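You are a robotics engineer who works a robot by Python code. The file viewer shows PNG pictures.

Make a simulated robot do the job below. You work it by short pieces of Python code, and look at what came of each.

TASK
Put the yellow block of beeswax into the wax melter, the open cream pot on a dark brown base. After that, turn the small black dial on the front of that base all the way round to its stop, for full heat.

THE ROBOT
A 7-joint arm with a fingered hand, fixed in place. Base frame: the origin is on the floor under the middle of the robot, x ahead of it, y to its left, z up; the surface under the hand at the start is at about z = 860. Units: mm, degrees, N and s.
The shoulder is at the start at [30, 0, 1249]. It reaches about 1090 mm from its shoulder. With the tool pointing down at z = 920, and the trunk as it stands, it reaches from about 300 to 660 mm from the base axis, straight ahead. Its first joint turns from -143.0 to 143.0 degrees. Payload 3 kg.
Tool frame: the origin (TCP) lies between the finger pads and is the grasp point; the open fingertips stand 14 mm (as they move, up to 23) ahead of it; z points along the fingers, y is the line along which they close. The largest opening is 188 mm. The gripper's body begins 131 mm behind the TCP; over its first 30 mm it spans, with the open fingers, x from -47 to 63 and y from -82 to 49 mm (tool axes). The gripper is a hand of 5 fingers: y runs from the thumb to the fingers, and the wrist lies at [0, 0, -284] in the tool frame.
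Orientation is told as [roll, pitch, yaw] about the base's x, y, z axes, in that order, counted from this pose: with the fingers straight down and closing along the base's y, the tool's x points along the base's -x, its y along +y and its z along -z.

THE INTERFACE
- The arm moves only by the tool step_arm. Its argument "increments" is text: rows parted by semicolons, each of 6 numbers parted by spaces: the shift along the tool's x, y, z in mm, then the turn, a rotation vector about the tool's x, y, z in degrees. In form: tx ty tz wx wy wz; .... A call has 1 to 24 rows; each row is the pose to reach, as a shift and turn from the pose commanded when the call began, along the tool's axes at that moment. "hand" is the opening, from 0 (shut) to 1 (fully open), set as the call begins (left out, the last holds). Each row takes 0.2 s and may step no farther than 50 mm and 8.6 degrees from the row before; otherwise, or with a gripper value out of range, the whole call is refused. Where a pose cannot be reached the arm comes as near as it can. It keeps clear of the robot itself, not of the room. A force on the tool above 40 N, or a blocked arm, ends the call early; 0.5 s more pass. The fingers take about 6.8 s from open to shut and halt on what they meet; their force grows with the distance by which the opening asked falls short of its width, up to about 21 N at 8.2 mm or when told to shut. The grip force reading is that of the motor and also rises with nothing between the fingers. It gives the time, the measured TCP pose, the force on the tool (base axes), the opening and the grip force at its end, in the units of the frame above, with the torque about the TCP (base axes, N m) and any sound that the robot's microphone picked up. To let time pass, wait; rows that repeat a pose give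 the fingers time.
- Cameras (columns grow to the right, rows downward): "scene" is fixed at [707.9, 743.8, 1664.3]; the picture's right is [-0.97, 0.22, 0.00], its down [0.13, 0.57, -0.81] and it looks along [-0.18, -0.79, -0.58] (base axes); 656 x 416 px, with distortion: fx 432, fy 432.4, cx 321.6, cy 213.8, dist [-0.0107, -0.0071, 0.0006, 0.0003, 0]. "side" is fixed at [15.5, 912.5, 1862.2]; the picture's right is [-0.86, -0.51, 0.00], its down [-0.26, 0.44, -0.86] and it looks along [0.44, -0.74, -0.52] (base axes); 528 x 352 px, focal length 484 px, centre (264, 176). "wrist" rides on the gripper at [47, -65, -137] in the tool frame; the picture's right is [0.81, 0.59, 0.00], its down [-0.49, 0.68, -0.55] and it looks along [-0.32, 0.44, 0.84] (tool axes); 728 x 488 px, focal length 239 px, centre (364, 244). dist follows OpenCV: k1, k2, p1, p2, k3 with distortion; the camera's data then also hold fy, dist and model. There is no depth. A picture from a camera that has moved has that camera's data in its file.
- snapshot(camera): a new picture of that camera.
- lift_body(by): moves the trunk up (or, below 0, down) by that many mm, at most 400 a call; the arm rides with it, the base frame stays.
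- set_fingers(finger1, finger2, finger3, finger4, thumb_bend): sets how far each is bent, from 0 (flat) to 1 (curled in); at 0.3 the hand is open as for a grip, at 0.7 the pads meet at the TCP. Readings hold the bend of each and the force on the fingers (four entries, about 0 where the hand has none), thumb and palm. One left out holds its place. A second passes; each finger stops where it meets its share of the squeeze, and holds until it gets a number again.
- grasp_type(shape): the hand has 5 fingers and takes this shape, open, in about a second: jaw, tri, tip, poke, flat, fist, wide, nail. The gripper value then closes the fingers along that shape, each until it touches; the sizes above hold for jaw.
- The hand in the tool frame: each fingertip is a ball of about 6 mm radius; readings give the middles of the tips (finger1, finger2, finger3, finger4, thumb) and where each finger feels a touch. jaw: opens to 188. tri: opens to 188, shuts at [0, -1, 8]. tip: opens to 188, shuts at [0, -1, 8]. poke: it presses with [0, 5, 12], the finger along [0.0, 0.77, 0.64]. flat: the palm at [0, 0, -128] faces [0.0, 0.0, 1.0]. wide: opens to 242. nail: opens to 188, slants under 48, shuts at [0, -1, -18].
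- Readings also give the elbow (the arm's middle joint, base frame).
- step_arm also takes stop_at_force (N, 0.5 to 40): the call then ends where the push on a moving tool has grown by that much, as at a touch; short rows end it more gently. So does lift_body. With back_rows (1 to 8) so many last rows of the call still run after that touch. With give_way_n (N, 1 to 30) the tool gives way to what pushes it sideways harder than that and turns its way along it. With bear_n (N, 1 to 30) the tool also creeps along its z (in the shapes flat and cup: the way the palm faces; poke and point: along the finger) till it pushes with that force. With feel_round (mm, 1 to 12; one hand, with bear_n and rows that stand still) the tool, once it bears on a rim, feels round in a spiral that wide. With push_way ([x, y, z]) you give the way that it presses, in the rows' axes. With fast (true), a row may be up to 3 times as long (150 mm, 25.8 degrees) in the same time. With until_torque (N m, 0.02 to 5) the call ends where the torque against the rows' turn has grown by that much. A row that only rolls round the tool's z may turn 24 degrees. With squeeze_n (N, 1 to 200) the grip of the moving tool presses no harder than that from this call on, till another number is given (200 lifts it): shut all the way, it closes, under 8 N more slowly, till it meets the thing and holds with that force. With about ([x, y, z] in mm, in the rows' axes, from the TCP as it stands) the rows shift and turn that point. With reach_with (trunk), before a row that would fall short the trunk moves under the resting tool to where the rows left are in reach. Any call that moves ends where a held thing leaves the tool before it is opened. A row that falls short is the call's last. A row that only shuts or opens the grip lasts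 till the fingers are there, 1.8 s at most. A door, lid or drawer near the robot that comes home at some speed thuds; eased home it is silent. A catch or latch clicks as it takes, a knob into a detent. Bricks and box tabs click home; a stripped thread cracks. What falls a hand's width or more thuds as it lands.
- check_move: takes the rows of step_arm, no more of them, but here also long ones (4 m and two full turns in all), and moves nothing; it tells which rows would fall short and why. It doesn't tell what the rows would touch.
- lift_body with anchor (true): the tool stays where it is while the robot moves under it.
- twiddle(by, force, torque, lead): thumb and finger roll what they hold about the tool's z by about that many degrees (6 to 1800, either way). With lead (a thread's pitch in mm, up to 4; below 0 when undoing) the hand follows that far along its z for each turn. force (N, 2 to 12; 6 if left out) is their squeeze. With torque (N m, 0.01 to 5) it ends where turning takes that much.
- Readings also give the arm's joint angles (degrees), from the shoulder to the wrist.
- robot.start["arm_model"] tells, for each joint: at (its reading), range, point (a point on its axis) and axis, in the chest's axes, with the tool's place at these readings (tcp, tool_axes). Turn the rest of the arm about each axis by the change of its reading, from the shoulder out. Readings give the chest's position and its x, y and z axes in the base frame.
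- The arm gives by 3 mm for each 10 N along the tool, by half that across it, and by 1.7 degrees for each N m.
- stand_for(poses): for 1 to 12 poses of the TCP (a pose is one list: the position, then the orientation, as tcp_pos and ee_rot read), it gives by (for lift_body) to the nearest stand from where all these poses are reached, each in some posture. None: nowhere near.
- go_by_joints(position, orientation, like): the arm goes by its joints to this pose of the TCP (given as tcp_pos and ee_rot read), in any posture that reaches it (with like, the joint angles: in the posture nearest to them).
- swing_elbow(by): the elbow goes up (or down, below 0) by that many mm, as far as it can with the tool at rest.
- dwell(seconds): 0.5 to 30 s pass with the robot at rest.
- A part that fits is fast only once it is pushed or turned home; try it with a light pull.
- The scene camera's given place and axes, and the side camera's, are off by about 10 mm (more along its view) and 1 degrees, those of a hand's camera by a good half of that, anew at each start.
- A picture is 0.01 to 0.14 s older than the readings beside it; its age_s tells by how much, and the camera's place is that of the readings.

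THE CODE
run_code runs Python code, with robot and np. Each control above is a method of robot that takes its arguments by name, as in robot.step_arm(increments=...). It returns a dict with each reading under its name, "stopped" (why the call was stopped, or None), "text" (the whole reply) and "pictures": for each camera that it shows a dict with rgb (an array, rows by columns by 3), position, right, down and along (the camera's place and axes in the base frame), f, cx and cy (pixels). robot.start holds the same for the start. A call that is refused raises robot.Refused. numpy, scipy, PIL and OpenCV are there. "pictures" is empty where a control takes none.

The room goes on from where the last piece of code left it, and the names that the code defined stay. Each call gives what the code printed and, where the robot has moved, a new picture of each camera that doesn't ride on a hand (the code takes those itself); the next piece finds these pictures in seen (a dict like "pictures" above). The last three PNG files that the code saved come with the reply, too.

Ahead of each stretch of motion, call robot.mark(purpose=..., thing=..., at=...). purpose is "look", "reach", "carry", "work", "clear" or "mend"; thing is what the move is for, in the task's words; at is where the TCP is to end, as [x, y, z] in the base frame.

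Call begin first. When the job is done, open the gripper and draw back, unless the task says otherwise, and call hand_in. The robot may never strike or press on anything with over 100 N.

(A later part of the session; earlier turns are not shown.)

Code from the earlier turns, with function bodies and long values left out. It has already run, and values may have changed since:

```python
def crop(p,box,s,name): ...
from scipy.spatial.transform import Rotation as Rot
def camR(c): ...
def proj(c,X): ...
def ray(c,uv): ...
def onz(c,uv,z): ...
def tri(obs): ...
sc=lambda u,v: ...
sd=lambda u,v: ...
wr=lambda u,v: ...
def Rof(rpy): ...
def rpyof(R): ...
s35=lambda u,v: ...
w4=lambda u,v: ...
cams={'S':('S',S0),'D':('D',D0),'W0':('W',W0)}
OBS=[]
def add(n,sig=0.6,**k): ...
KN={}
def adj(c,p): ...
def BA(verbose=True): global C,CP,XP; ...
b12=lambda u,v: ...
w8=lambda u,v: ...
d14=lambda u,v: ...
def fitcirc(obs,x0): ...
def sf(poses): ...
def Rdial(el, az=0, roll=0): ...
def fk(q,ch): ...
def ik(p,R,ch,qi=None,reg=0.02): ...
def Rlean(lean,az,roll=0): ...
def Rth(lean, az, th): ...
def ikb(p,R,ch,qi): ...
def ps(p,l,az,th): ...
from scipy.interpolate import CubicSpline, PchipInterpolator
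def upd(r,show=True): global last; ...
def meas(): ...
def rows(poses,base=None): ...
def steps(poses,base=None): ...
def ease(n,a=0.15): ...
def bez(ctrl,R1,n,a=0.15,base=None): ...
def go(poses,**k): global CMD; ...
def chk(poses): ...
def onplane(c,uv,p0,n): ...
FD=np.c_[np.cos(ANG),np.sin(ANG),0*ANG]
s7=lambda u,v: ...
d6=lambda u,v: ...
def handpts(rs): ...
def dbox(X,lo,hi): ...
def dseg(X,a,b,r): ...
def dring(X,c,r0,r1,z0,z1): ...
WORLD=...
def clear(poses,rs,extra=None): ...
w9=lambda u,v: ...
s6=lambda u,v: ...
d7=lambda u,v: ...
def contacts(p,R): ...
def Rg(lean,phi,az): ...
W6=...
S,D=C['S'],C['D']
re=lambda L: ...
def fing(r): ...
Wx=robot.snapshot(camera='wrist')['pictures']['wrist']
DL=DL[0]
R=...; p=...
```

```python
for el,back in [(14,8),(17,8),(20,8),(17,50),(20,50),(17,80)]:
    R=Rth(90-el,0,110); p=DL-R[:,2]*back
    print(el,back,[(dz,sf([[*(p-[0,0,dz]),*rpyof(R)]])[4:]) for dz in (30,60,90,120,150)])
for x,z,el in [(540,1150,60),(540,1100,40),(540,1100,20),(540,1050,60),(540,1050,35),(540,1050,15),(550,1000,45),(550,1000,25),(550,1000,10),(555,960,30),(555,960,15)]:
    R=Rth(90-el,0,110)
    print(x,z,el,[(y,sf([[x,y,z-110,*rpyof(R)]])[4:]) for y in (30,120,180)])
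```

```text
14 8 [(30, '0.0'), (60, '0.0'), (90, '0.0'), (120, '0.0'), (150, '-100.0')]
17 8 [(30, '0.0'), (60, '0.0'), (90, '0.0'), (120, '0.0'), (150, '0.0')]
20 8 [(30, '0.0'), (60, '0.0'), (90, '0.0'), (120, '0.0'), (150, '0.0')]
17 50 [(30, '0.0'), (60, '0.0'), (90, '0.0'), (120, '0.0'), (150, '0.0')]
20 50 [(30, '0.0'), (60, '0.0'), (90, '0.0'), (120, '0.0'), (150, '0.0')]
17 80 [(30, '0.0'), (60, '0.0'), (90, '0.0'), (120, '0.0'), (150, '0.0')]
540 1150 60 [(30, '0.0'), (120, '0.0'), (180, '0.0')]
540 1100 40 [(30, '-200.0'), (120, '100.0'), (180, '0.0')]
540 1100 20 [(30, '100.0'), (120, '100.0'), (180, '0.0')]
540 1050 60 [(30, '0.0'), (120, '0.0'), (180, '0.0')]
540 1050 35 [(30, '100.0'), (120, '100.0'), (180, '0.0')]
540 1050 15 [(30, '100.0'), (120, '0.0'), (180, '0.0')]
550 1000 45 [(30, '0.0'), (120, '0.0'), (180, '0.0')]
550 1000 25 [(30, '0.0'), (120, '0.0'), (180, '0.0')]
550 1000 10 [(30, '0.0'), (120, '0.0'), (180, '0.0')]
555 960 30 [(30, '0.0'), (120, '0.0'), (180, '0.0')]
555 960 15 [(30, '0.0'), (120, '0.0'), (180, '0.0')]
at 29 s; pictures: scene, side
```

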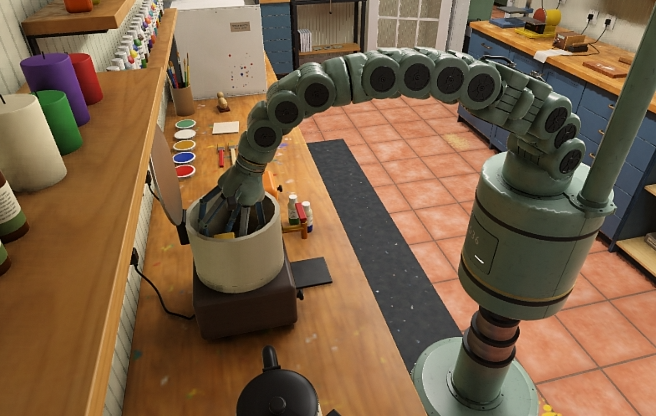

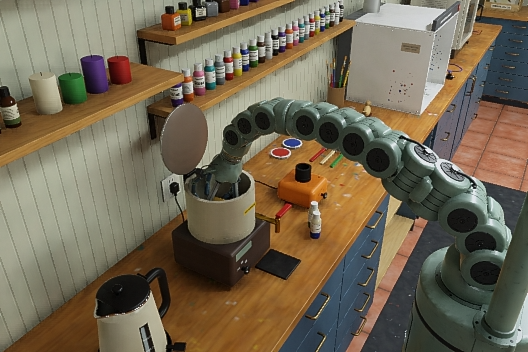

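```python
robot.mark(purpose='clear',thing='yellow block of beeswax',at=[764,-27,1171])
upd(robot.lift_body(by=115,stop_at_force=15)); CMD=meas()
W10=robot.snapshot(camera='wrist')['pictures']['wrist']; crop(W10,(0,0,728,488),2,'c.png')
def spl(keys,n,a=0.12):
    # keys: x,y,z,el,az,th
    K=np.array(keys,float); d=np.maximum(np.linalg.norm(np.diff(K[:,:3],axis=0),axis=1),4*np.linalg.norm(np.diff(K[:,3:],axis=0),axis=1)); s=np.r_[0,np.cumsum(d)]/d.sum()
    V=PchipInterpolator(s,K)(np.clip(ease(n,a),0,1)); return [(v[:3],Rth(90-v[3],v[4],v[5])) for v in V]
p,R=meas(); RD=Rth(73,0,112); PD=DL-RD[:,2]*55
pa=spl([[*p,65.5,-2,72],[700,0,1195,68,0,78],[590,50,1165,68,0,88],[555,55,1060,58,0,98],[555,42,975,36,0,107],[*PD,17,0,112]],24)
print(clear(pa,[36,38,50,46,47])); chk(pa)
```

```text
time: 36.7
tcp_pos: [764.8, -26.8, 1170.4]
ee_rot: [8.3, 23.4, -162.3]
contact_force: [0.7, 0.6, 0.0]
torque: [0.05, -0.01, 0.0]
gripper_width: 31.2
grasp_force: 0.0
shape: fingers
bend: [0.57, 0.56, 0.51, 0.53, 0.55]
finger forces: [0.1, 0.1, 0.0, 0.1, 0.0, 0.1]
fingertips: [[35.5, -11.0, 7.9], [23.2, 31.6, 7.8], [-29.7, 41.3, 7.5], [-43.8, -13.9, 7.2], [-0.4, -41.9, 7.0]]
joint angles: [-10.8, 21.8, 9.1, 7.9, -6.3, 19.1, 68.8]
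elbow: [435.8, -5.3, 1518.4]
trunk travel left (down, up): [-343.0, 147.0]
chest position: [0.7, -0.2, 1318.3]
chest axes: [[1.0, 0.0, 0.0], [0.0, 1.0, 0.0], [0.0, 0.0, 1.0]]
{'pot': (31.3, 5, 'f4.2'), 'base': (32.1, 18, 'f2.2'), 'lid': (12.0, 0, 'f1.1'), 'tap': (35.4, 20, 'f3.1'), 'table': (9.3, 23, 'f5.1'), 'mat': (19.7, 23, 'f4.1')}
(np.float64(26.430742383880983), np.float64(6.388895645825942)) every row is in reach
fingertips at the last pose, as now bent (base frame): [[561.0, 66.0, 934.0], [570.0, 33.0, 962.0], [564.0, -16.0, 943.0], [547.0, 1.0, 891.0], [547.0, 53.0, 891.0]]
at 37 s; pictures: scene, side, c.png
```

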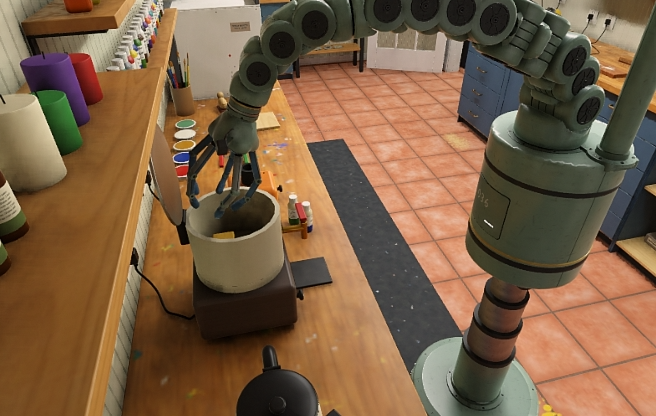

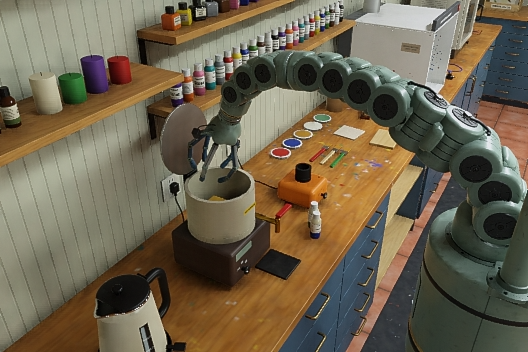

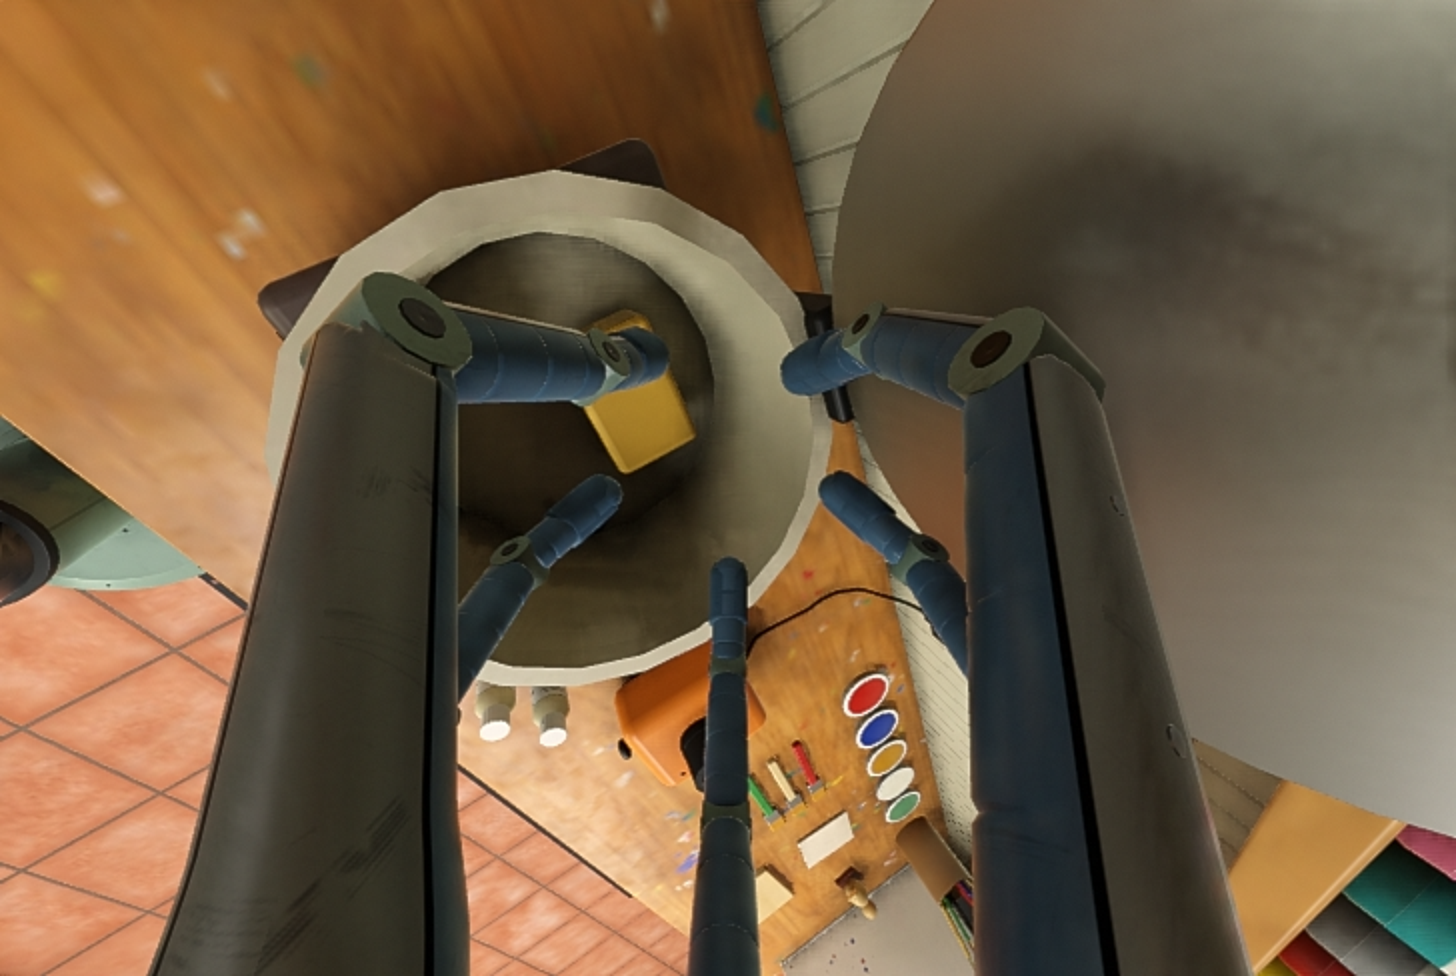

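```python
robot.mark(purpose='reach',thing='small black dial',at=(DL-RD[:,2]*8).tolist())
go(pa,hand=0.24)
W11=robot.snapshot(camera='wrist')['pictures']['wrist']; crop(W11,(0,0,728,488),2,'c.png'); crop(W11,(290,130,450,290),6,'b.png'); print(PD,rpyof(RD))
```

```text
time: 41.9
tcp_pos: [549.4, 31.0, 927.3]
ee_rot: [69.9, 30.6, -100.9]
contact_force: [-0.2, -0.6, 0.0]
torque: [0.02, 0.01, -0.02]
gripper_width: 44.5
grasp_force: 0.1
shape: jaw
bend: [0.6, 0.61, 0.6, 0.6, 0.61]
finger forces: [0.0, 0.0, 0.1, 0.1, 0.0, 0.1]
fingertips: [[26.9, -8.8, 8.5], [17.2, 23.2, 8.1], [-16.8, 23.1, 7.5], [-27.6, -8.6, 7.5], [0.1, -28.4, 8.2]]
joint angles: [1.6, 34.3, -19.6, 30.4, 41.1, -36.8, 52.2]
elbow: [311.9, 101.0, 1201.7]
joints allow a turn about the tool's z of: [120.0, -220.0]
trunk travel left (down, up): [-343.0, 147.0]
chest position: [1.0, 0.2, 1320.8]
chest axes: [[1.0, 0.0, 0.0], [0.0, 1.0, 0.0001], [0.0, -0.0001, 1.0]]
[550.7  30.6 926.2] [  70.2   30.4 -100.4]
at 42 s; pictures: scene, side, c.png, b.png
```

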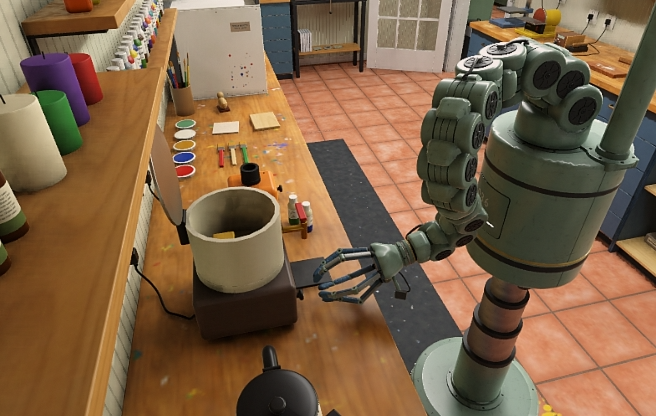

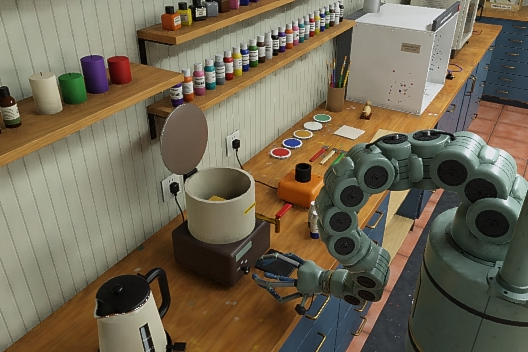

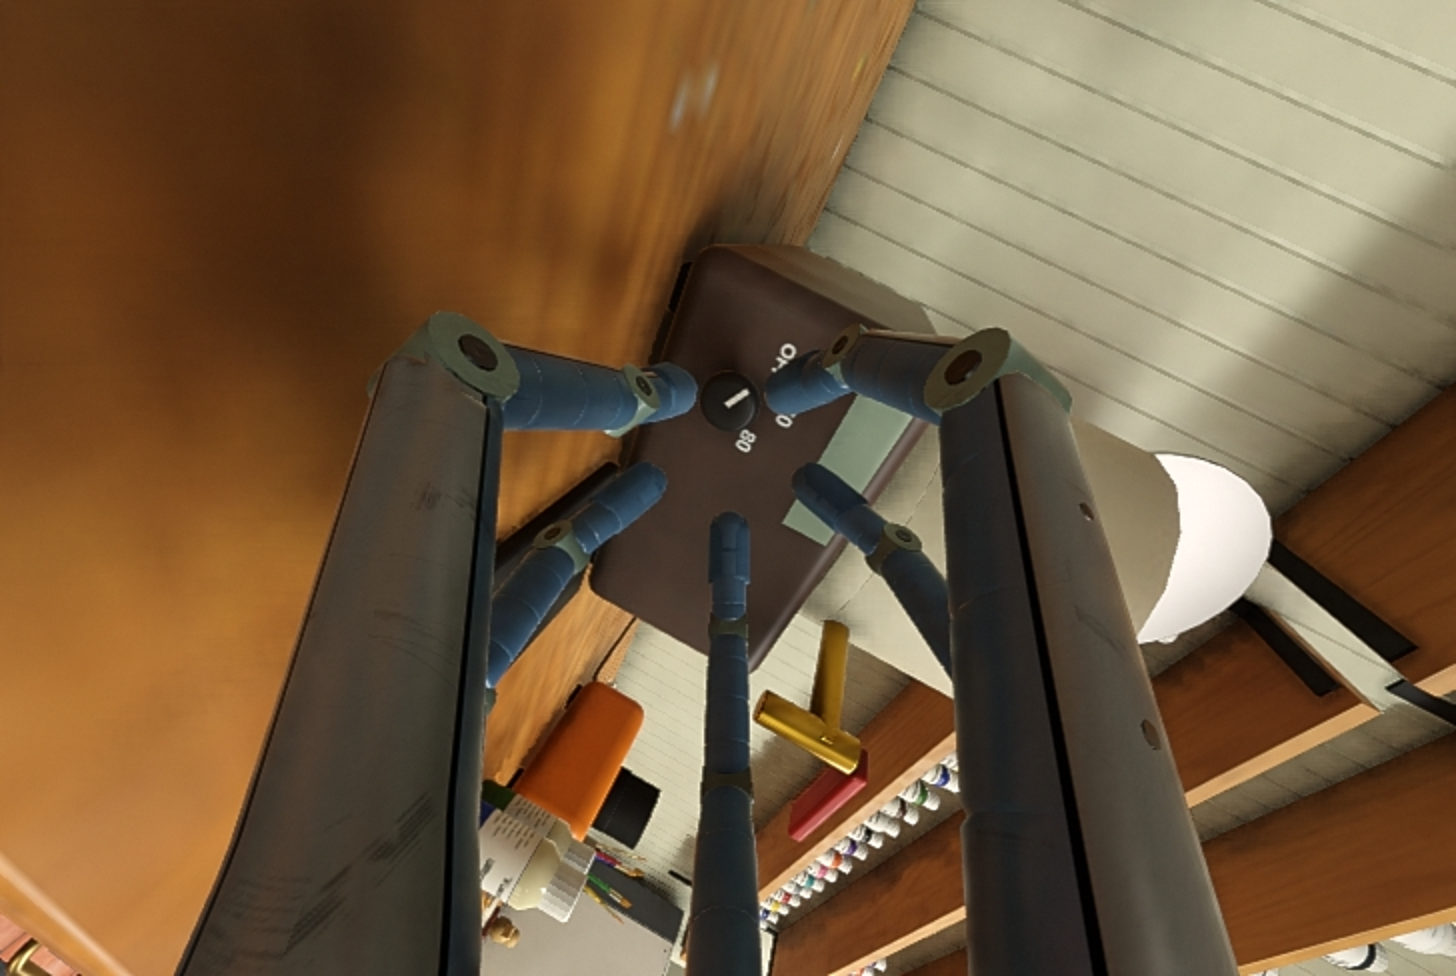

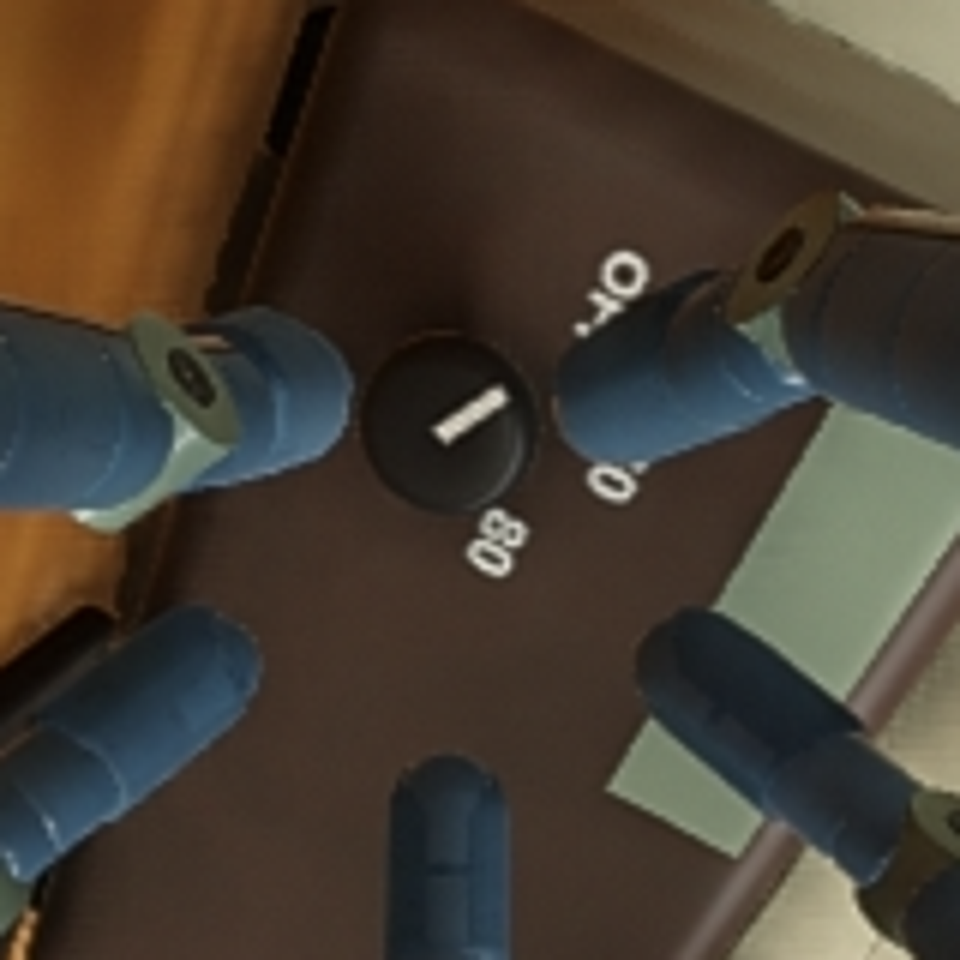

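```python
cams['W11']=('W',W11); w6=lambda u,v:(290+u/6,130+v/6)
S11,D11=seen['scene'],seen['side']
add('knob',0.6,S=s6(724,447),W0=w8(414,437),W1=w4(692,463),W6=(230+362/20,255+388/20));add('knob',0.3,W11=w6(449,425));add('knob',1,D=d14(517,632))
add('ptr',0.7,D=d14(520,650),W6=(230+272/20,255+380/20));OBS[:]=[o for o in OBS if o[1]!='ptr']
add('dsp1',W11=w6(737,858)); add('dspb',D=d14(585,295),W11=w6(607,789),W1=w4(615,450))
add('l80',D=d14(505,507),W11=w6(497,543));OBS[:]=[o for o in OBS if o[1]!='l80']
add('sp1',1,W11=wr(682,100));add('sp3',1,W11=wr(708,87));add('spout',1,W11=wr(762,707))
p,R=meas(); tp=np.array(last['fingertips'])@R.T+p
for i,u in enumerate([(617,402),(692,665),(447,812),(205,662),(290,390)]):
    KN[f'x{i}']=tp[i]; print((proj(adj(W11,CP['W']),tp[i])[0]-[290,130])*6,u); add(f'x{i}',1.2,W11=w6(*u))
BA(False); S,D=C['S'],C['D']
for n in ('knob','dsp1','dspb','sp1','sp3','spout','x0','x1','x2','x3','x4'): print(n,XP[n],[ (c,round(float(np.linalg.norm(proj(C[c],XP[n])[0]-uv)),1)) for c,m,uv,s_ in OBS if m==n])
c=C['W11'];K=XP['knob']
for x in (619,622,625):
  for nm,u in [('OFF',(607,305)),('60',(620,468)),('80',(497,543))]:
    X=onplane(c,w6(*u),[x,0,0],np.array([1.,0,0]))-K; print(x,nm,X,np.hypot(*X[1:]).round(1),np.degrees(np.arctan2(-X[1],X[2])).round(1))
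for u in [(438,438),(505,392),(361,425),(537,425),(449,335),(449,515)]: print(onplane(c,w6(*u),K,np.array([1.,0,0]))-K)
for i,us in [(4,[(477,352),(643,386)]),(0,[(963,367),(842,346)])]:
    n=R@np.cross(FD[i],[0,0,1]); s=np.sign((c['position']-p)@n)
    Q=np.array([R.T@(onplane(c,wr(*u),p+s*n*6.5,n)-p) for u in us]); print(i,np.c_[Q@FD[i],Q[:,2]].round(1).tolist())
crop(S11,(280,240,400,320),9,'a.png'); crop(D11,(220,235,320,315),10,'b.png')
```

```text
[617.7 389.9] (617, 402)
[694.  653.8] (692, 665)
[451.9 792.4] (447, 812)
[214.6 655.9] (205, 662)
[294.6 387. ] (290, 390)
{'S': [0.62, -7.97, 11.18, 0.62, 0.45, -0.78], 'D': [1.41, -5.45, 12.43, 0.15, 0.43, 0.16], 'W': [0.94, -2.73, 5.3, 0.12, 0.34, 0.76]}
knob [603.8  29.6 910.1] [('S', 0.4), ('W0', 0.1), ('W1', 0.7), ('W6', 0.6), ('W11', 0.1), ('D', 0.5)]
dsp1 [620.  -20.7 980.1] [('D', 1.2), ('W0', 1.1), ('W1', 1.0), ('W11', 0.2)]
dspb [619.2 -20.1 956.3] [('D', 0.2), ('W11', 0.4), ('W1', 1.2)]
sp1 [591.9 115.5 860.1] [('S', 0.5), ('D', 0.2), ('W0', 0.2), ('W1', 0.7), ('W7', 0.5), ('W11', 0.1)]
sp3 [607.9 123.4 860.5] [('S', 0.1), ('D', 0.4), ('W0', 0.6), ('W1', 0.2), ('W7', 0.6), ('W11', 1.0)]
spout [568.  -81.9 986.4] [('S', 1.1), ('D', 0.3), ('W11', 1.2)]
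x0 [559.7  58.4 931.4] [('W11', 0.7)]
x1 [565.7  33.1 952.4] [('W11', 0.4)]
x2 [559.5   4.4 935.2] [('W11', 1.9)]
x3 [549.9  12.2 904.1] [('W11', 1.0)]
x4 [550.2  46.2 902. ] [('W11', 0.7)]
619 OFF [15.2 20.7 11.4] 23.7 -61.2
619 60 [15.2  0.3 23.6] 23.6 -0.7
619 80 [ 15.2 -19.8  12. ] 23.2 58.7
622 OFF [18.2 19.9 11.2] 22.8 -60.7
622 60 [18.2 -0.8 23.5] 23.5 2.0
622 80 [ 18.2 -21.2  11.8] 24.3 60.9
625 OFF [21.2 19.1 10.9] 22.0 -60.3
625 60 [21.2 -2.  23.5] 23.5 4.8
625 80 [ 21.2 -22.6  11.5] 25.4 63.0
[ 0.  -2.5 -0.7]
[0.  8.  5.2]
[  0.   -6.2 -11.6]
[ 0.   5.9 11.1]
[ 0.  11.5 -5. ]
[  0.  -12.3   5.2]
4 [[67.4, -66.5], [42.9, -27.3]]
0 [[64.9, -64.2], [52.1, -20.3]]
at 42 s; pictures: a.png, b.png
```

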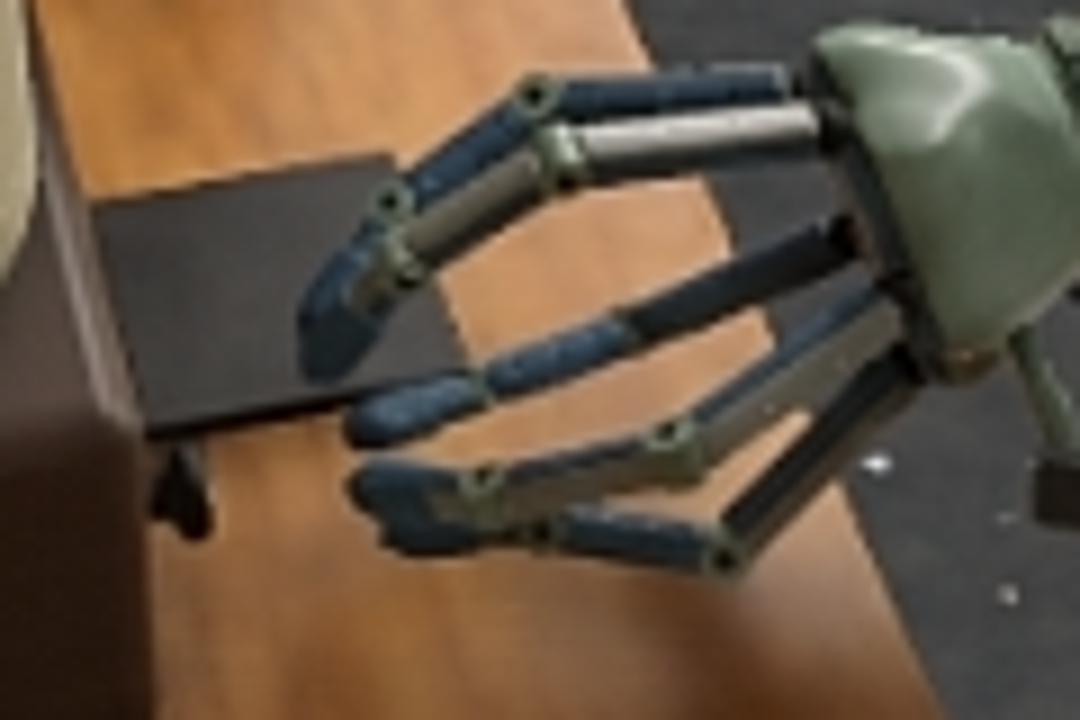

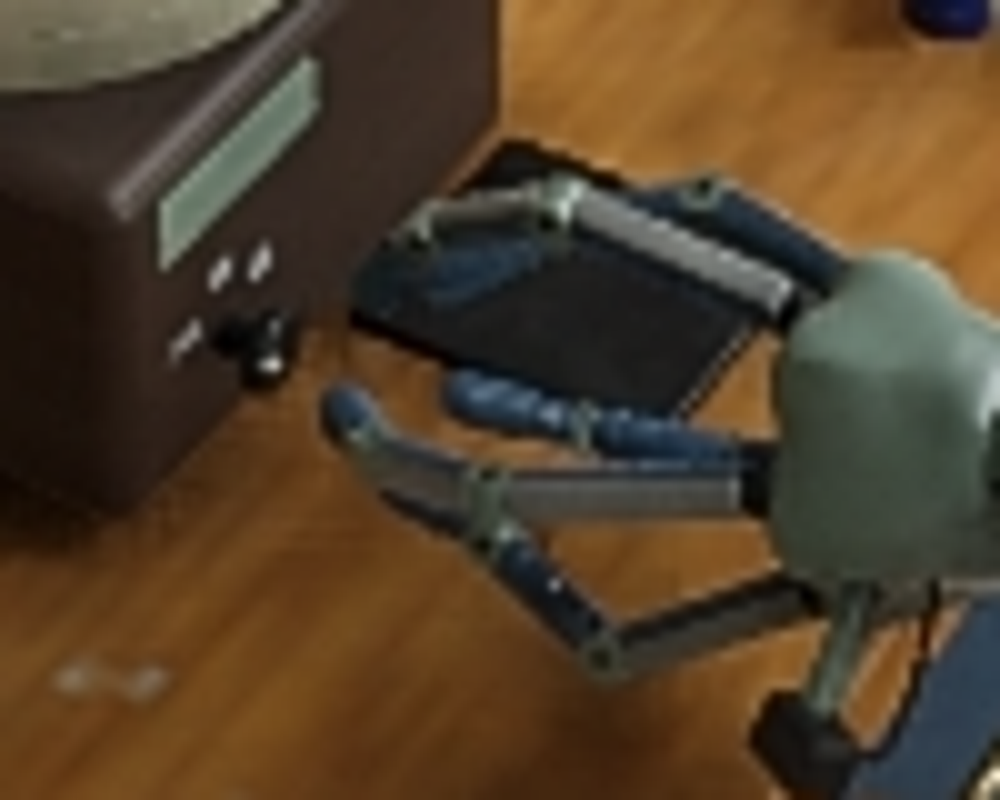

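```python
WORLD['base']=lambda X:dbox(X,[620,-135,860],[836,76.5,992])
def fing(r):
    return np.array([[35,-138],[np.interp(r,[6,28,40,56,100],[55,66.5,73,78.5,81]),-65],[np.interp(r,[6,28,40,56,100],[34,52,61.5,74,97]),-20],[r,8.]])
EL=17.5
def dp(th,el=EL,back=0):
    R=Rth(90-el,0,th); return (K+[0.3,0,0.3]-R[:,2]*(8+back),R)
print(clear([dp(125)],25),clear([dp(t) for t in range(125,-25,-5)],19))
print(robot.check_move(increments=rows([dp(t) for t in range(125,-40,-10)]))['text'])
```

```text
{'pot': (54.4, 0, 'f2.1'), 'base': (2.4, 0, 'f2.2'), 'tap': (42.3, 0, 'f3.0'), 'table': (5.3, 0, 'f5.0'), 'mat': (22.8, 0, 'f4.0')} {'pot': (48.2, 7, 'f2.1'), 'base': (3.8, 3, 'f2.2'), 'tap': (43.9, 16, 'f2.0'), 'table': (4.9, 25, 'f3.0'), 'mat': (23.1, 2, 'f4.0')}
every row is in reach
fingertips at the last pose, as now bent (base frame): [[607.0, 3.0, 920.0], [597.0, 12.0, 890.0], [597.0, 46.0, 889.0], [606.0, 58.0, 920.0], [613.0, 30.0, 938.0]]
at 42 s; pictures: scene, side
```

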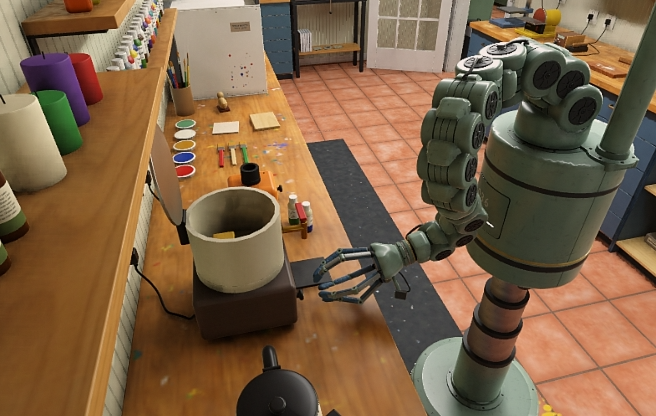

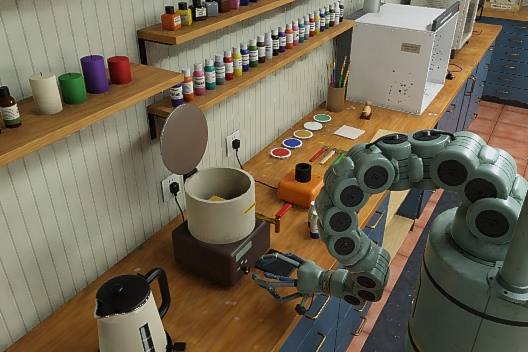

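```python
TH0=128; pk,Rk=dp(TH0)
robot.mark(purpose='reach',thing='small black dial',at=pk.tolist())
go(bez([pk],Rk,10,a=0.2),hand=0.205,stop_at_force=4)
W12=robot.snapshot(camera='wrist')['pictures']['wrist']; crop(W12,(0,0,728,488),2,'c.png'); crop(W12,(290,130,450,290),6,'b.png'); print(pk,rpyof(Rk))
print((proj(adj(W12,CP['W']),K)[0]-[290,130])*6)
```

```text
time: 44.5
tcp_pos: [596.9, 29.6, 912.4]
ee_rot: [71.6, 15.6, -94.9]
contact_force: [0.5, 0.4, -0.2]
torque: [0.0, -0.02, 0.03]
gripper_width: 38.7
grasp_force: 0.1
shape: jaw
bend: [0.62, 0.62, 0.62, 0.62, 0.62]
finger forces: [0.0, 0.1, 0.0, 0.0, 0.0, 0.0]
fingertips: [[23.3, -7.7, 6.5], [14.8, 21.0, 6.4], [-14.6, 20.3, 7.0], [-23.8, -8.4, 7.2], [-0.1, -25.0, 7.3]]
joint angles: [10.8, 34.0, -18.4, 27.8, 27.0, -34.3, 23.4]
elbow: [342.4, 55.6, 1208.1]
joints allow a turn about the tool's z of: [170.0, -190.0]
trunk travel left (down, up): [-343.0, 147.0]
chest position: [1.1, 0.1, 1320.7]
chest axes: [[1.0, 0.0, 0.0], [0.0, 1.0, 0.0001], [0.0, -0.0001, 1.0]]
[596.5  29.6 912.8] [ 71.8  15.2 -94.9]
[442.8 601.6]
at 45 s; pictures: scene, side, c.png, b.png
```

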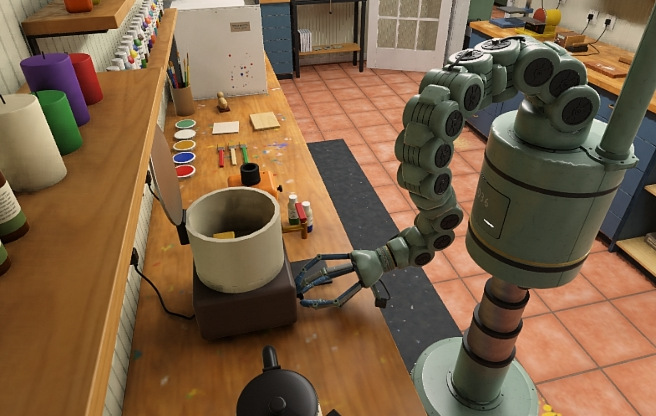

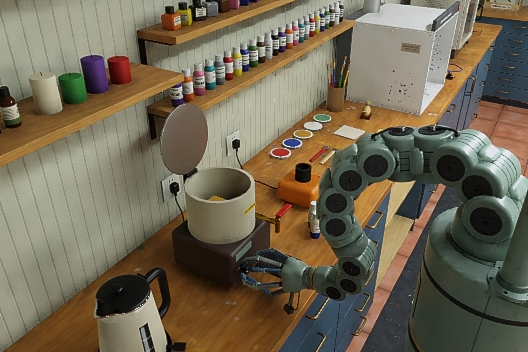

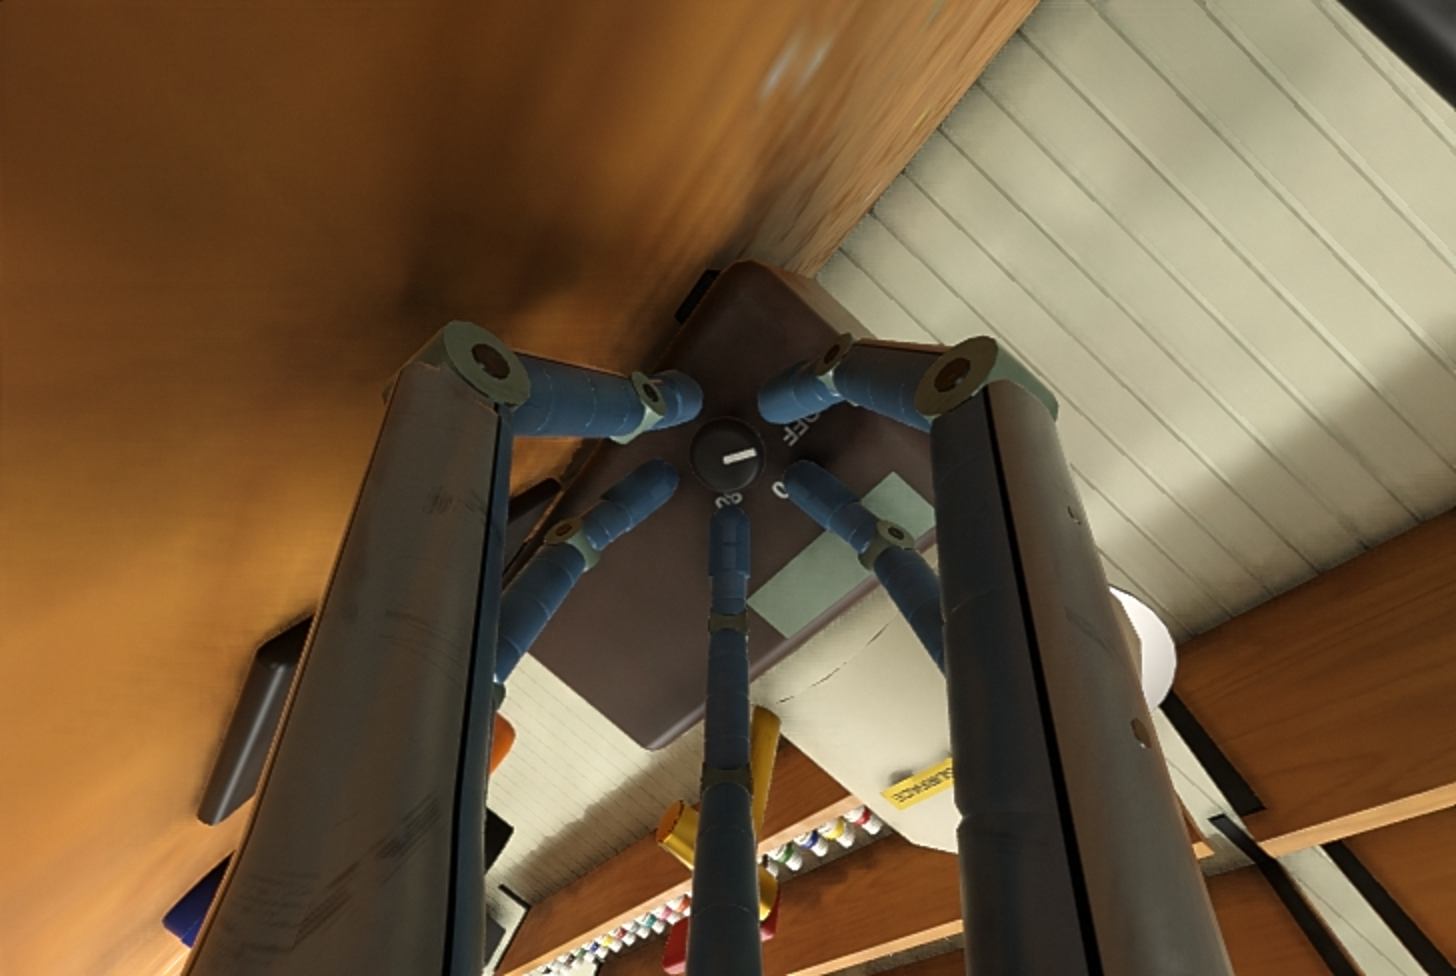

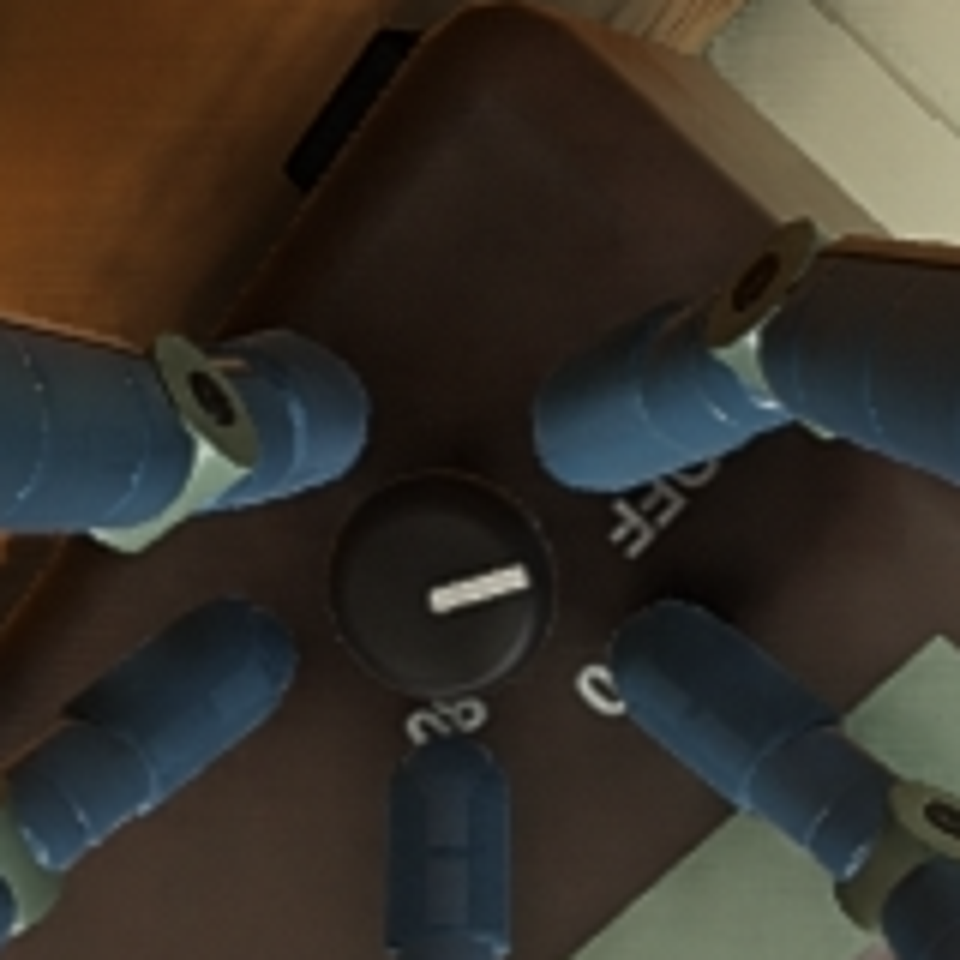

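```python
cams['W12']=('W',W12); p,R=meas(); tp=np.array(last['fingertips'])@R.T+p
add('knob',0.3,W12=w6(442,585)); add('dsp1',W12=wr(786,638)); add('dspb',W12=wr(747,601)); add('sp1',1,W12=wr(775,75));add('sp3',1,W12=wr(815,60))
U=[(600,427),(668,657),(448,797),(238,655),(308,410)]
for i,u in enumerate(U): KN[f'y{i}']=tp[i]; add(f'y{i}',0.8,W12=w6(*u))
BA(False); S,D=C['S'],C['D']
for n in ('knob','dsp1','dspb','y0','y1','y2','y3','y4'): print(n,XP[n],[ (c,(proj(C[c],XP[n])[0]-uv).round(1).tolist()) for c,m,uv,s_ in OBS if m==n])
c=C['W12']
a=[np.arccos(ray(cc,w6(*u))[1]@ray(cc,w6(*v))[1]) for cc,u,v in[(C['W11'],(361,425),(538,425)),(c,(331,585),(554,585))]]
print([np.linalg.norm(XP['knob']-cc['position'])*x for cc,x in zip((C['W11'],c),a)])
print('knob in tool',R.T@(XP['knob']-p)); print(tp-XP['knob'])
S12=seen['scene'];crop(S12,(280,260,340,320),15,'a.png'); print((proj(S,np.r_[tp,[XP['knob']]])-[280,260])*15)
```

```text
{'S': [1.41, -8.43, 11.89, 0.64, 0.5, -0.75], 'D': [1.88, -6.0, 13.01, 0.17, 0.45, 0.19], 'W': [0.29, -2.01, 5.66, 0.03, 0.28, 0.78]}
knob [604.4  29.6 909.1] [('S', [0.2, 0.2]), ('W0', [-0.1, 0.0]), ('W1', [0.2, -0.5]), ('W6', [0.9, -0.5]), ('W11', [-0.2, -1.2]), ('D', [0.0, -0.3]), ('W12', [0.0, 0.9])]
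dsp1 [620.6 -20.9 979. ] [('D', [-0.0, -1.0]), ('W0', [-0.0, 1.0]), ('W1', [-0.0, -1.1]), ('W11', [-0.7, -1.2]), ('W12', [0.4, 0.7])]
dspb [620.  -19.8 955.6] [('D', [-0.4, -0.1]), ('W11', [0.4, -1.4]), ('W1', [-0.1, -1.1]), ('W12', [-0.2, 0.7])]
y0 [602.8  54.1 909.7] [('W12', [-1.6, 1.3])]
y1 [610.4  37.9 933.6] [('W12', [-1.0, 2.0])]
y2 [608.3   9.9 924.9] [('W12', [-0.2, -2.8])]
y3 [599.3   9.1 896.1] [('W12', [-0.6, -0.8])]
y4 [596.5  36.6 887.3] [('W12', [-0.1, 2.6])]
[np.float64(24.74625732072047), np.float64(24.675522583050324)]
knob in tool [-0.3 -0.8  8.1]
[[ -1.7  24.6   0.5]
 [  5.9   8.3  24.5]
 [  3.9 -19.7  15.8]
 [ -5.1 -20.4 -13. ]
 [ -7.9   7.  -21.8]]
[[352.6 631.4]
 [277.3 455.6]
 [260.3 364.9]
 [323.2 478.8]
 [375.7 639. ]
 [312.4 520.2]]
at 45 s; pictures: a.png
```

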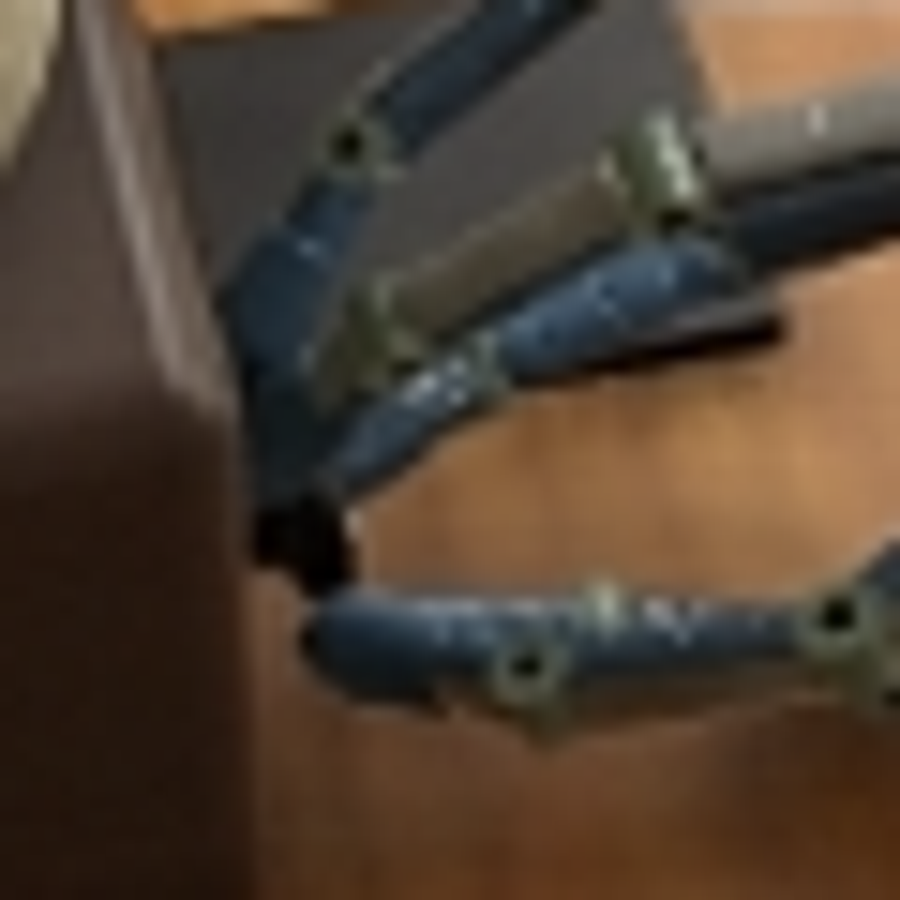

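```python
robot.mark(purpose='work',thing='small black dial',at=(pk+[2,0.3,-1]).tolist())
pk2=pk+[2,0.3,-1]
go([((pk+pk2)/2,Rk),(pk2,Rk),(pk2,Rk),(pk2,Rk)],hand=0,squeeze_n=14)
W13=robot.snapshot(camera='wrist')['pictures']['wrist']; crop(W13,(290,130,450,290),6,'b.png')
def rel():
    p,R=meas(); print('tips',(np.array(last['fingertips'])@R.T+p-XP['knob']).round(1).tolist()); print('touch',[None if not isinstance(t,(list,np.ndarray,tuple)) else (R@np.array(t)+p-XP['knob']).round(1).tolist() for t in last.get('touch',[])])
rel()
```

```text
time: 45.8
tcp_pos: [599.4, 30.8, 911.7]
ee_rot: [71.6, 15.6, -94.9]
contact_force: [1.2, 1.3, 0.3]
mean force: [-0.07, 0.27, -0.1]
torque: [0.01, -0.01, -0.06]
gripper_width: 22.3
grasp_force: 13.7
shape: jaw
bend: [0.66, 0.67, 0.66, 0.65, 0.65]
finger forces: [3.2, 3.2, 3.2, 3.1, 3.4, 0.0]
fingertips: [[16.0, -4.3, 7.9], [7.4, 10.4, 6.1], [-9.1, 13.2, 5.9], [-17.0, -4.5, 6.7], [-0.1, -16.8, 6.9]]
touch: [[12.2, -3.8, 6.1], [6.4, 8.4, 4.4], [-8.0, 9.5, 4.9], [-12.9, -3.3, 7.9], [0.4, -12.4, 7.4]]
joint angles: [11.0, 34.1, -18.3, 27.5, 26.4, -34.2, 22.8]
elbow: [345.4, 51.0, 1206.2]
joints allow a turn about the tool's z of: [170.0, -190.0]
trunk travel left (down, up): [-343.0, 147.0]
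chest position: [1.2, 0.3, 1320.7]
chest axes: [[1.0, 0.0, -0.0001], [0.0, 1.0, 0.0], [0.0001, 0.0, 1.0]]
tips [[2.6, 17.8, 0.5], [4.5, 5.4, 12.2], [3.7, -11.2, 10.4], [-1.3, -13.8, -8.2], [-3.4, 5.9, -14.9]]
touch [[0.7, 14.0, 0.5], [2.2, 5.0, 10.6], [1.8, -9.1, 7.6], [0.5, -10.2, -6.3], [-1.6, 5.1, -10.9]]
at 46 s; pictures: scene, side, b.png
```

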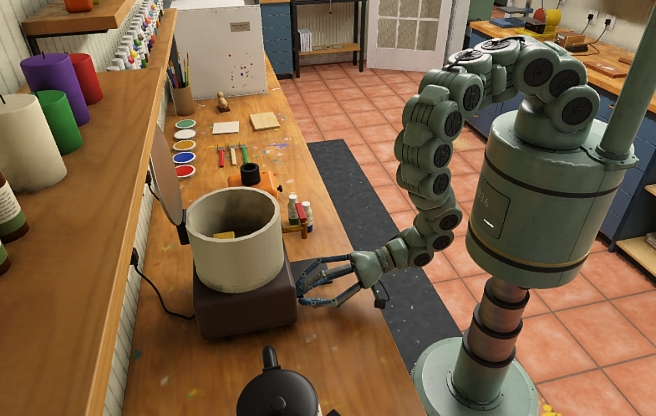

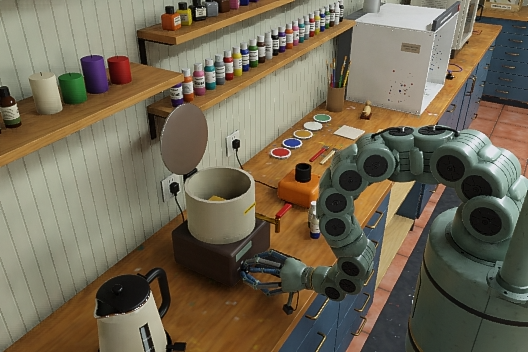

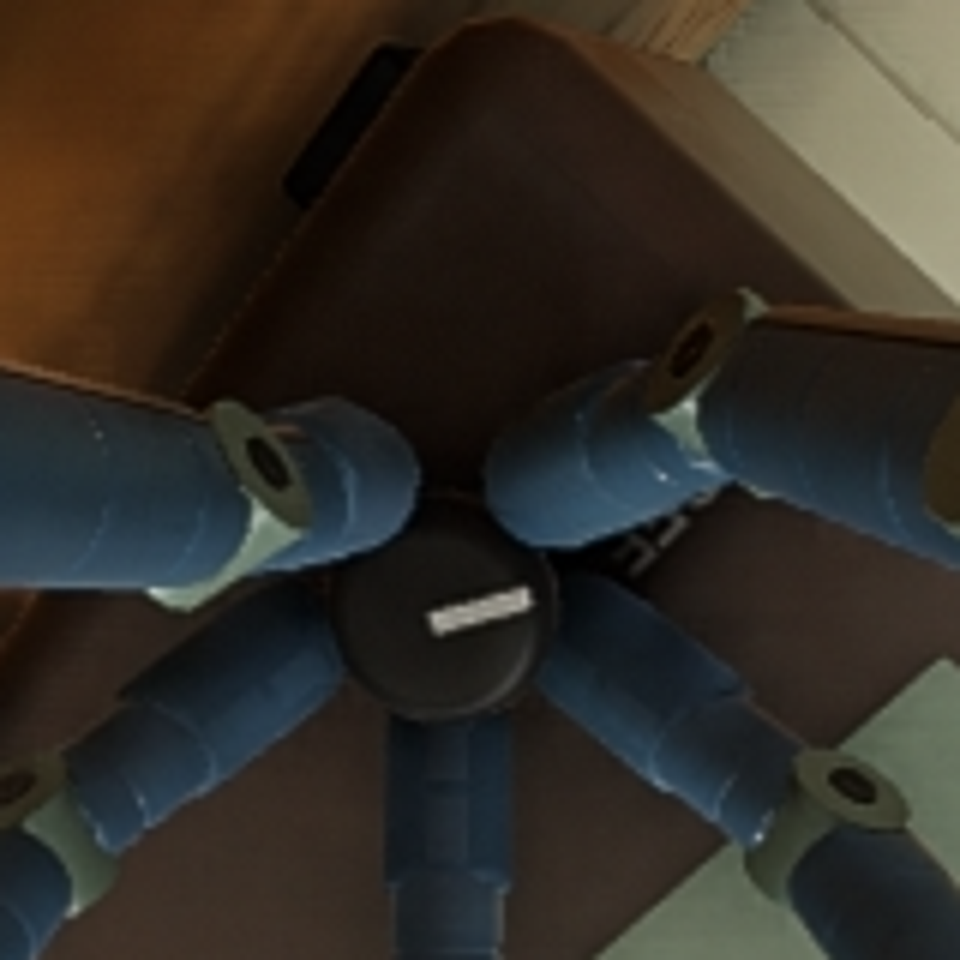

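```python
robot.mark(purpose='work',thing='small black dial',at=pk2.tolist())
p0_,R0_=CMD
go([(p0_,R0_@Rot.from_euler('z',140*t,degrees=True).as_matrix()) for t in ease(24,0.1)],until_torque=0.16)
W14=robot.snapshot(camera='wrist')['pictures']['wrist']; crop(W14,(290,150,450,310),6,'b.png');crop(W14,(0,0,728,488),2,'c.png'); rel()
print(np.degrees(Rot.from_matrix(R0_.T@meas()[1]).as_rotvec()))
```

```text
time: 51.1
tcp_pos: [602.1, 28.6, 913.7]
ee_rot: [-68.9, 37.1, 102.8]
contact_force: [3.1, -0.9, -0.8]
torque: [0.07, -0.24, -0.07]
gripper_width: 19.8
grasp_force: 14.5
shape: jaw
bend: [0.7, 0.68, 0.66, 0.68, 0.66]
finger forces: [14.0, 16.6, 15.1, 13.3, 30.4, 0.1]
fingertips: [[7.8, -3.1, 3.5], [5.7, 9.0, 6.0], [-9.1, 13.2, 5.9], [-11.4, -3.1, 4.5], [0.4, -7.5, 4.0]]
touch: [[4.5, -3.3, 6.0], [6.9, 10.1, 2.4], [-10.5, 12.8, 1.9], [-12.4, -3.5, 0.1], [1.6, -6.7, 3.9]]
joint angles: [26.0, 35.1, -27.0, 25.9, 29.8, -33.1, 141.1]
elbow: [331.7, 29.5, 1203.4]
joints allow a turn about the tool's z of: [40.0, -320.0]
trunk travel left (down, up): [-343.0, 147.0]
chest position: [0.4, -0.4, 1321.3]
chest axes: [[1.0, 0.0, -0.0002], [0.0, 1.0, 0.0003], [0.0002, -0.0003, 1.0]]
heard: click, click
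stopped in row 22: the torque grew by the amount asked; the commanded pose is now the measured one
tips [[3.1, -5.1, 10.6], [2.4, -11.1, -0.4], [-1.3, -2.2, -12.4], [0.7, 9.8, -1.3], [3.3, 3.4, 9.2]]
touch [[5.0, -2.4, 8.0], [-1.1, -12.7, 0.5], [-5.2, -0.9, -11.8], [-3.6, 10.9, -0.3], [3.2, 2.0, 9.4]]
[ -0.5   0.9 125.1]
at 51 s; pictures: scene, side, b.png, c.png
```

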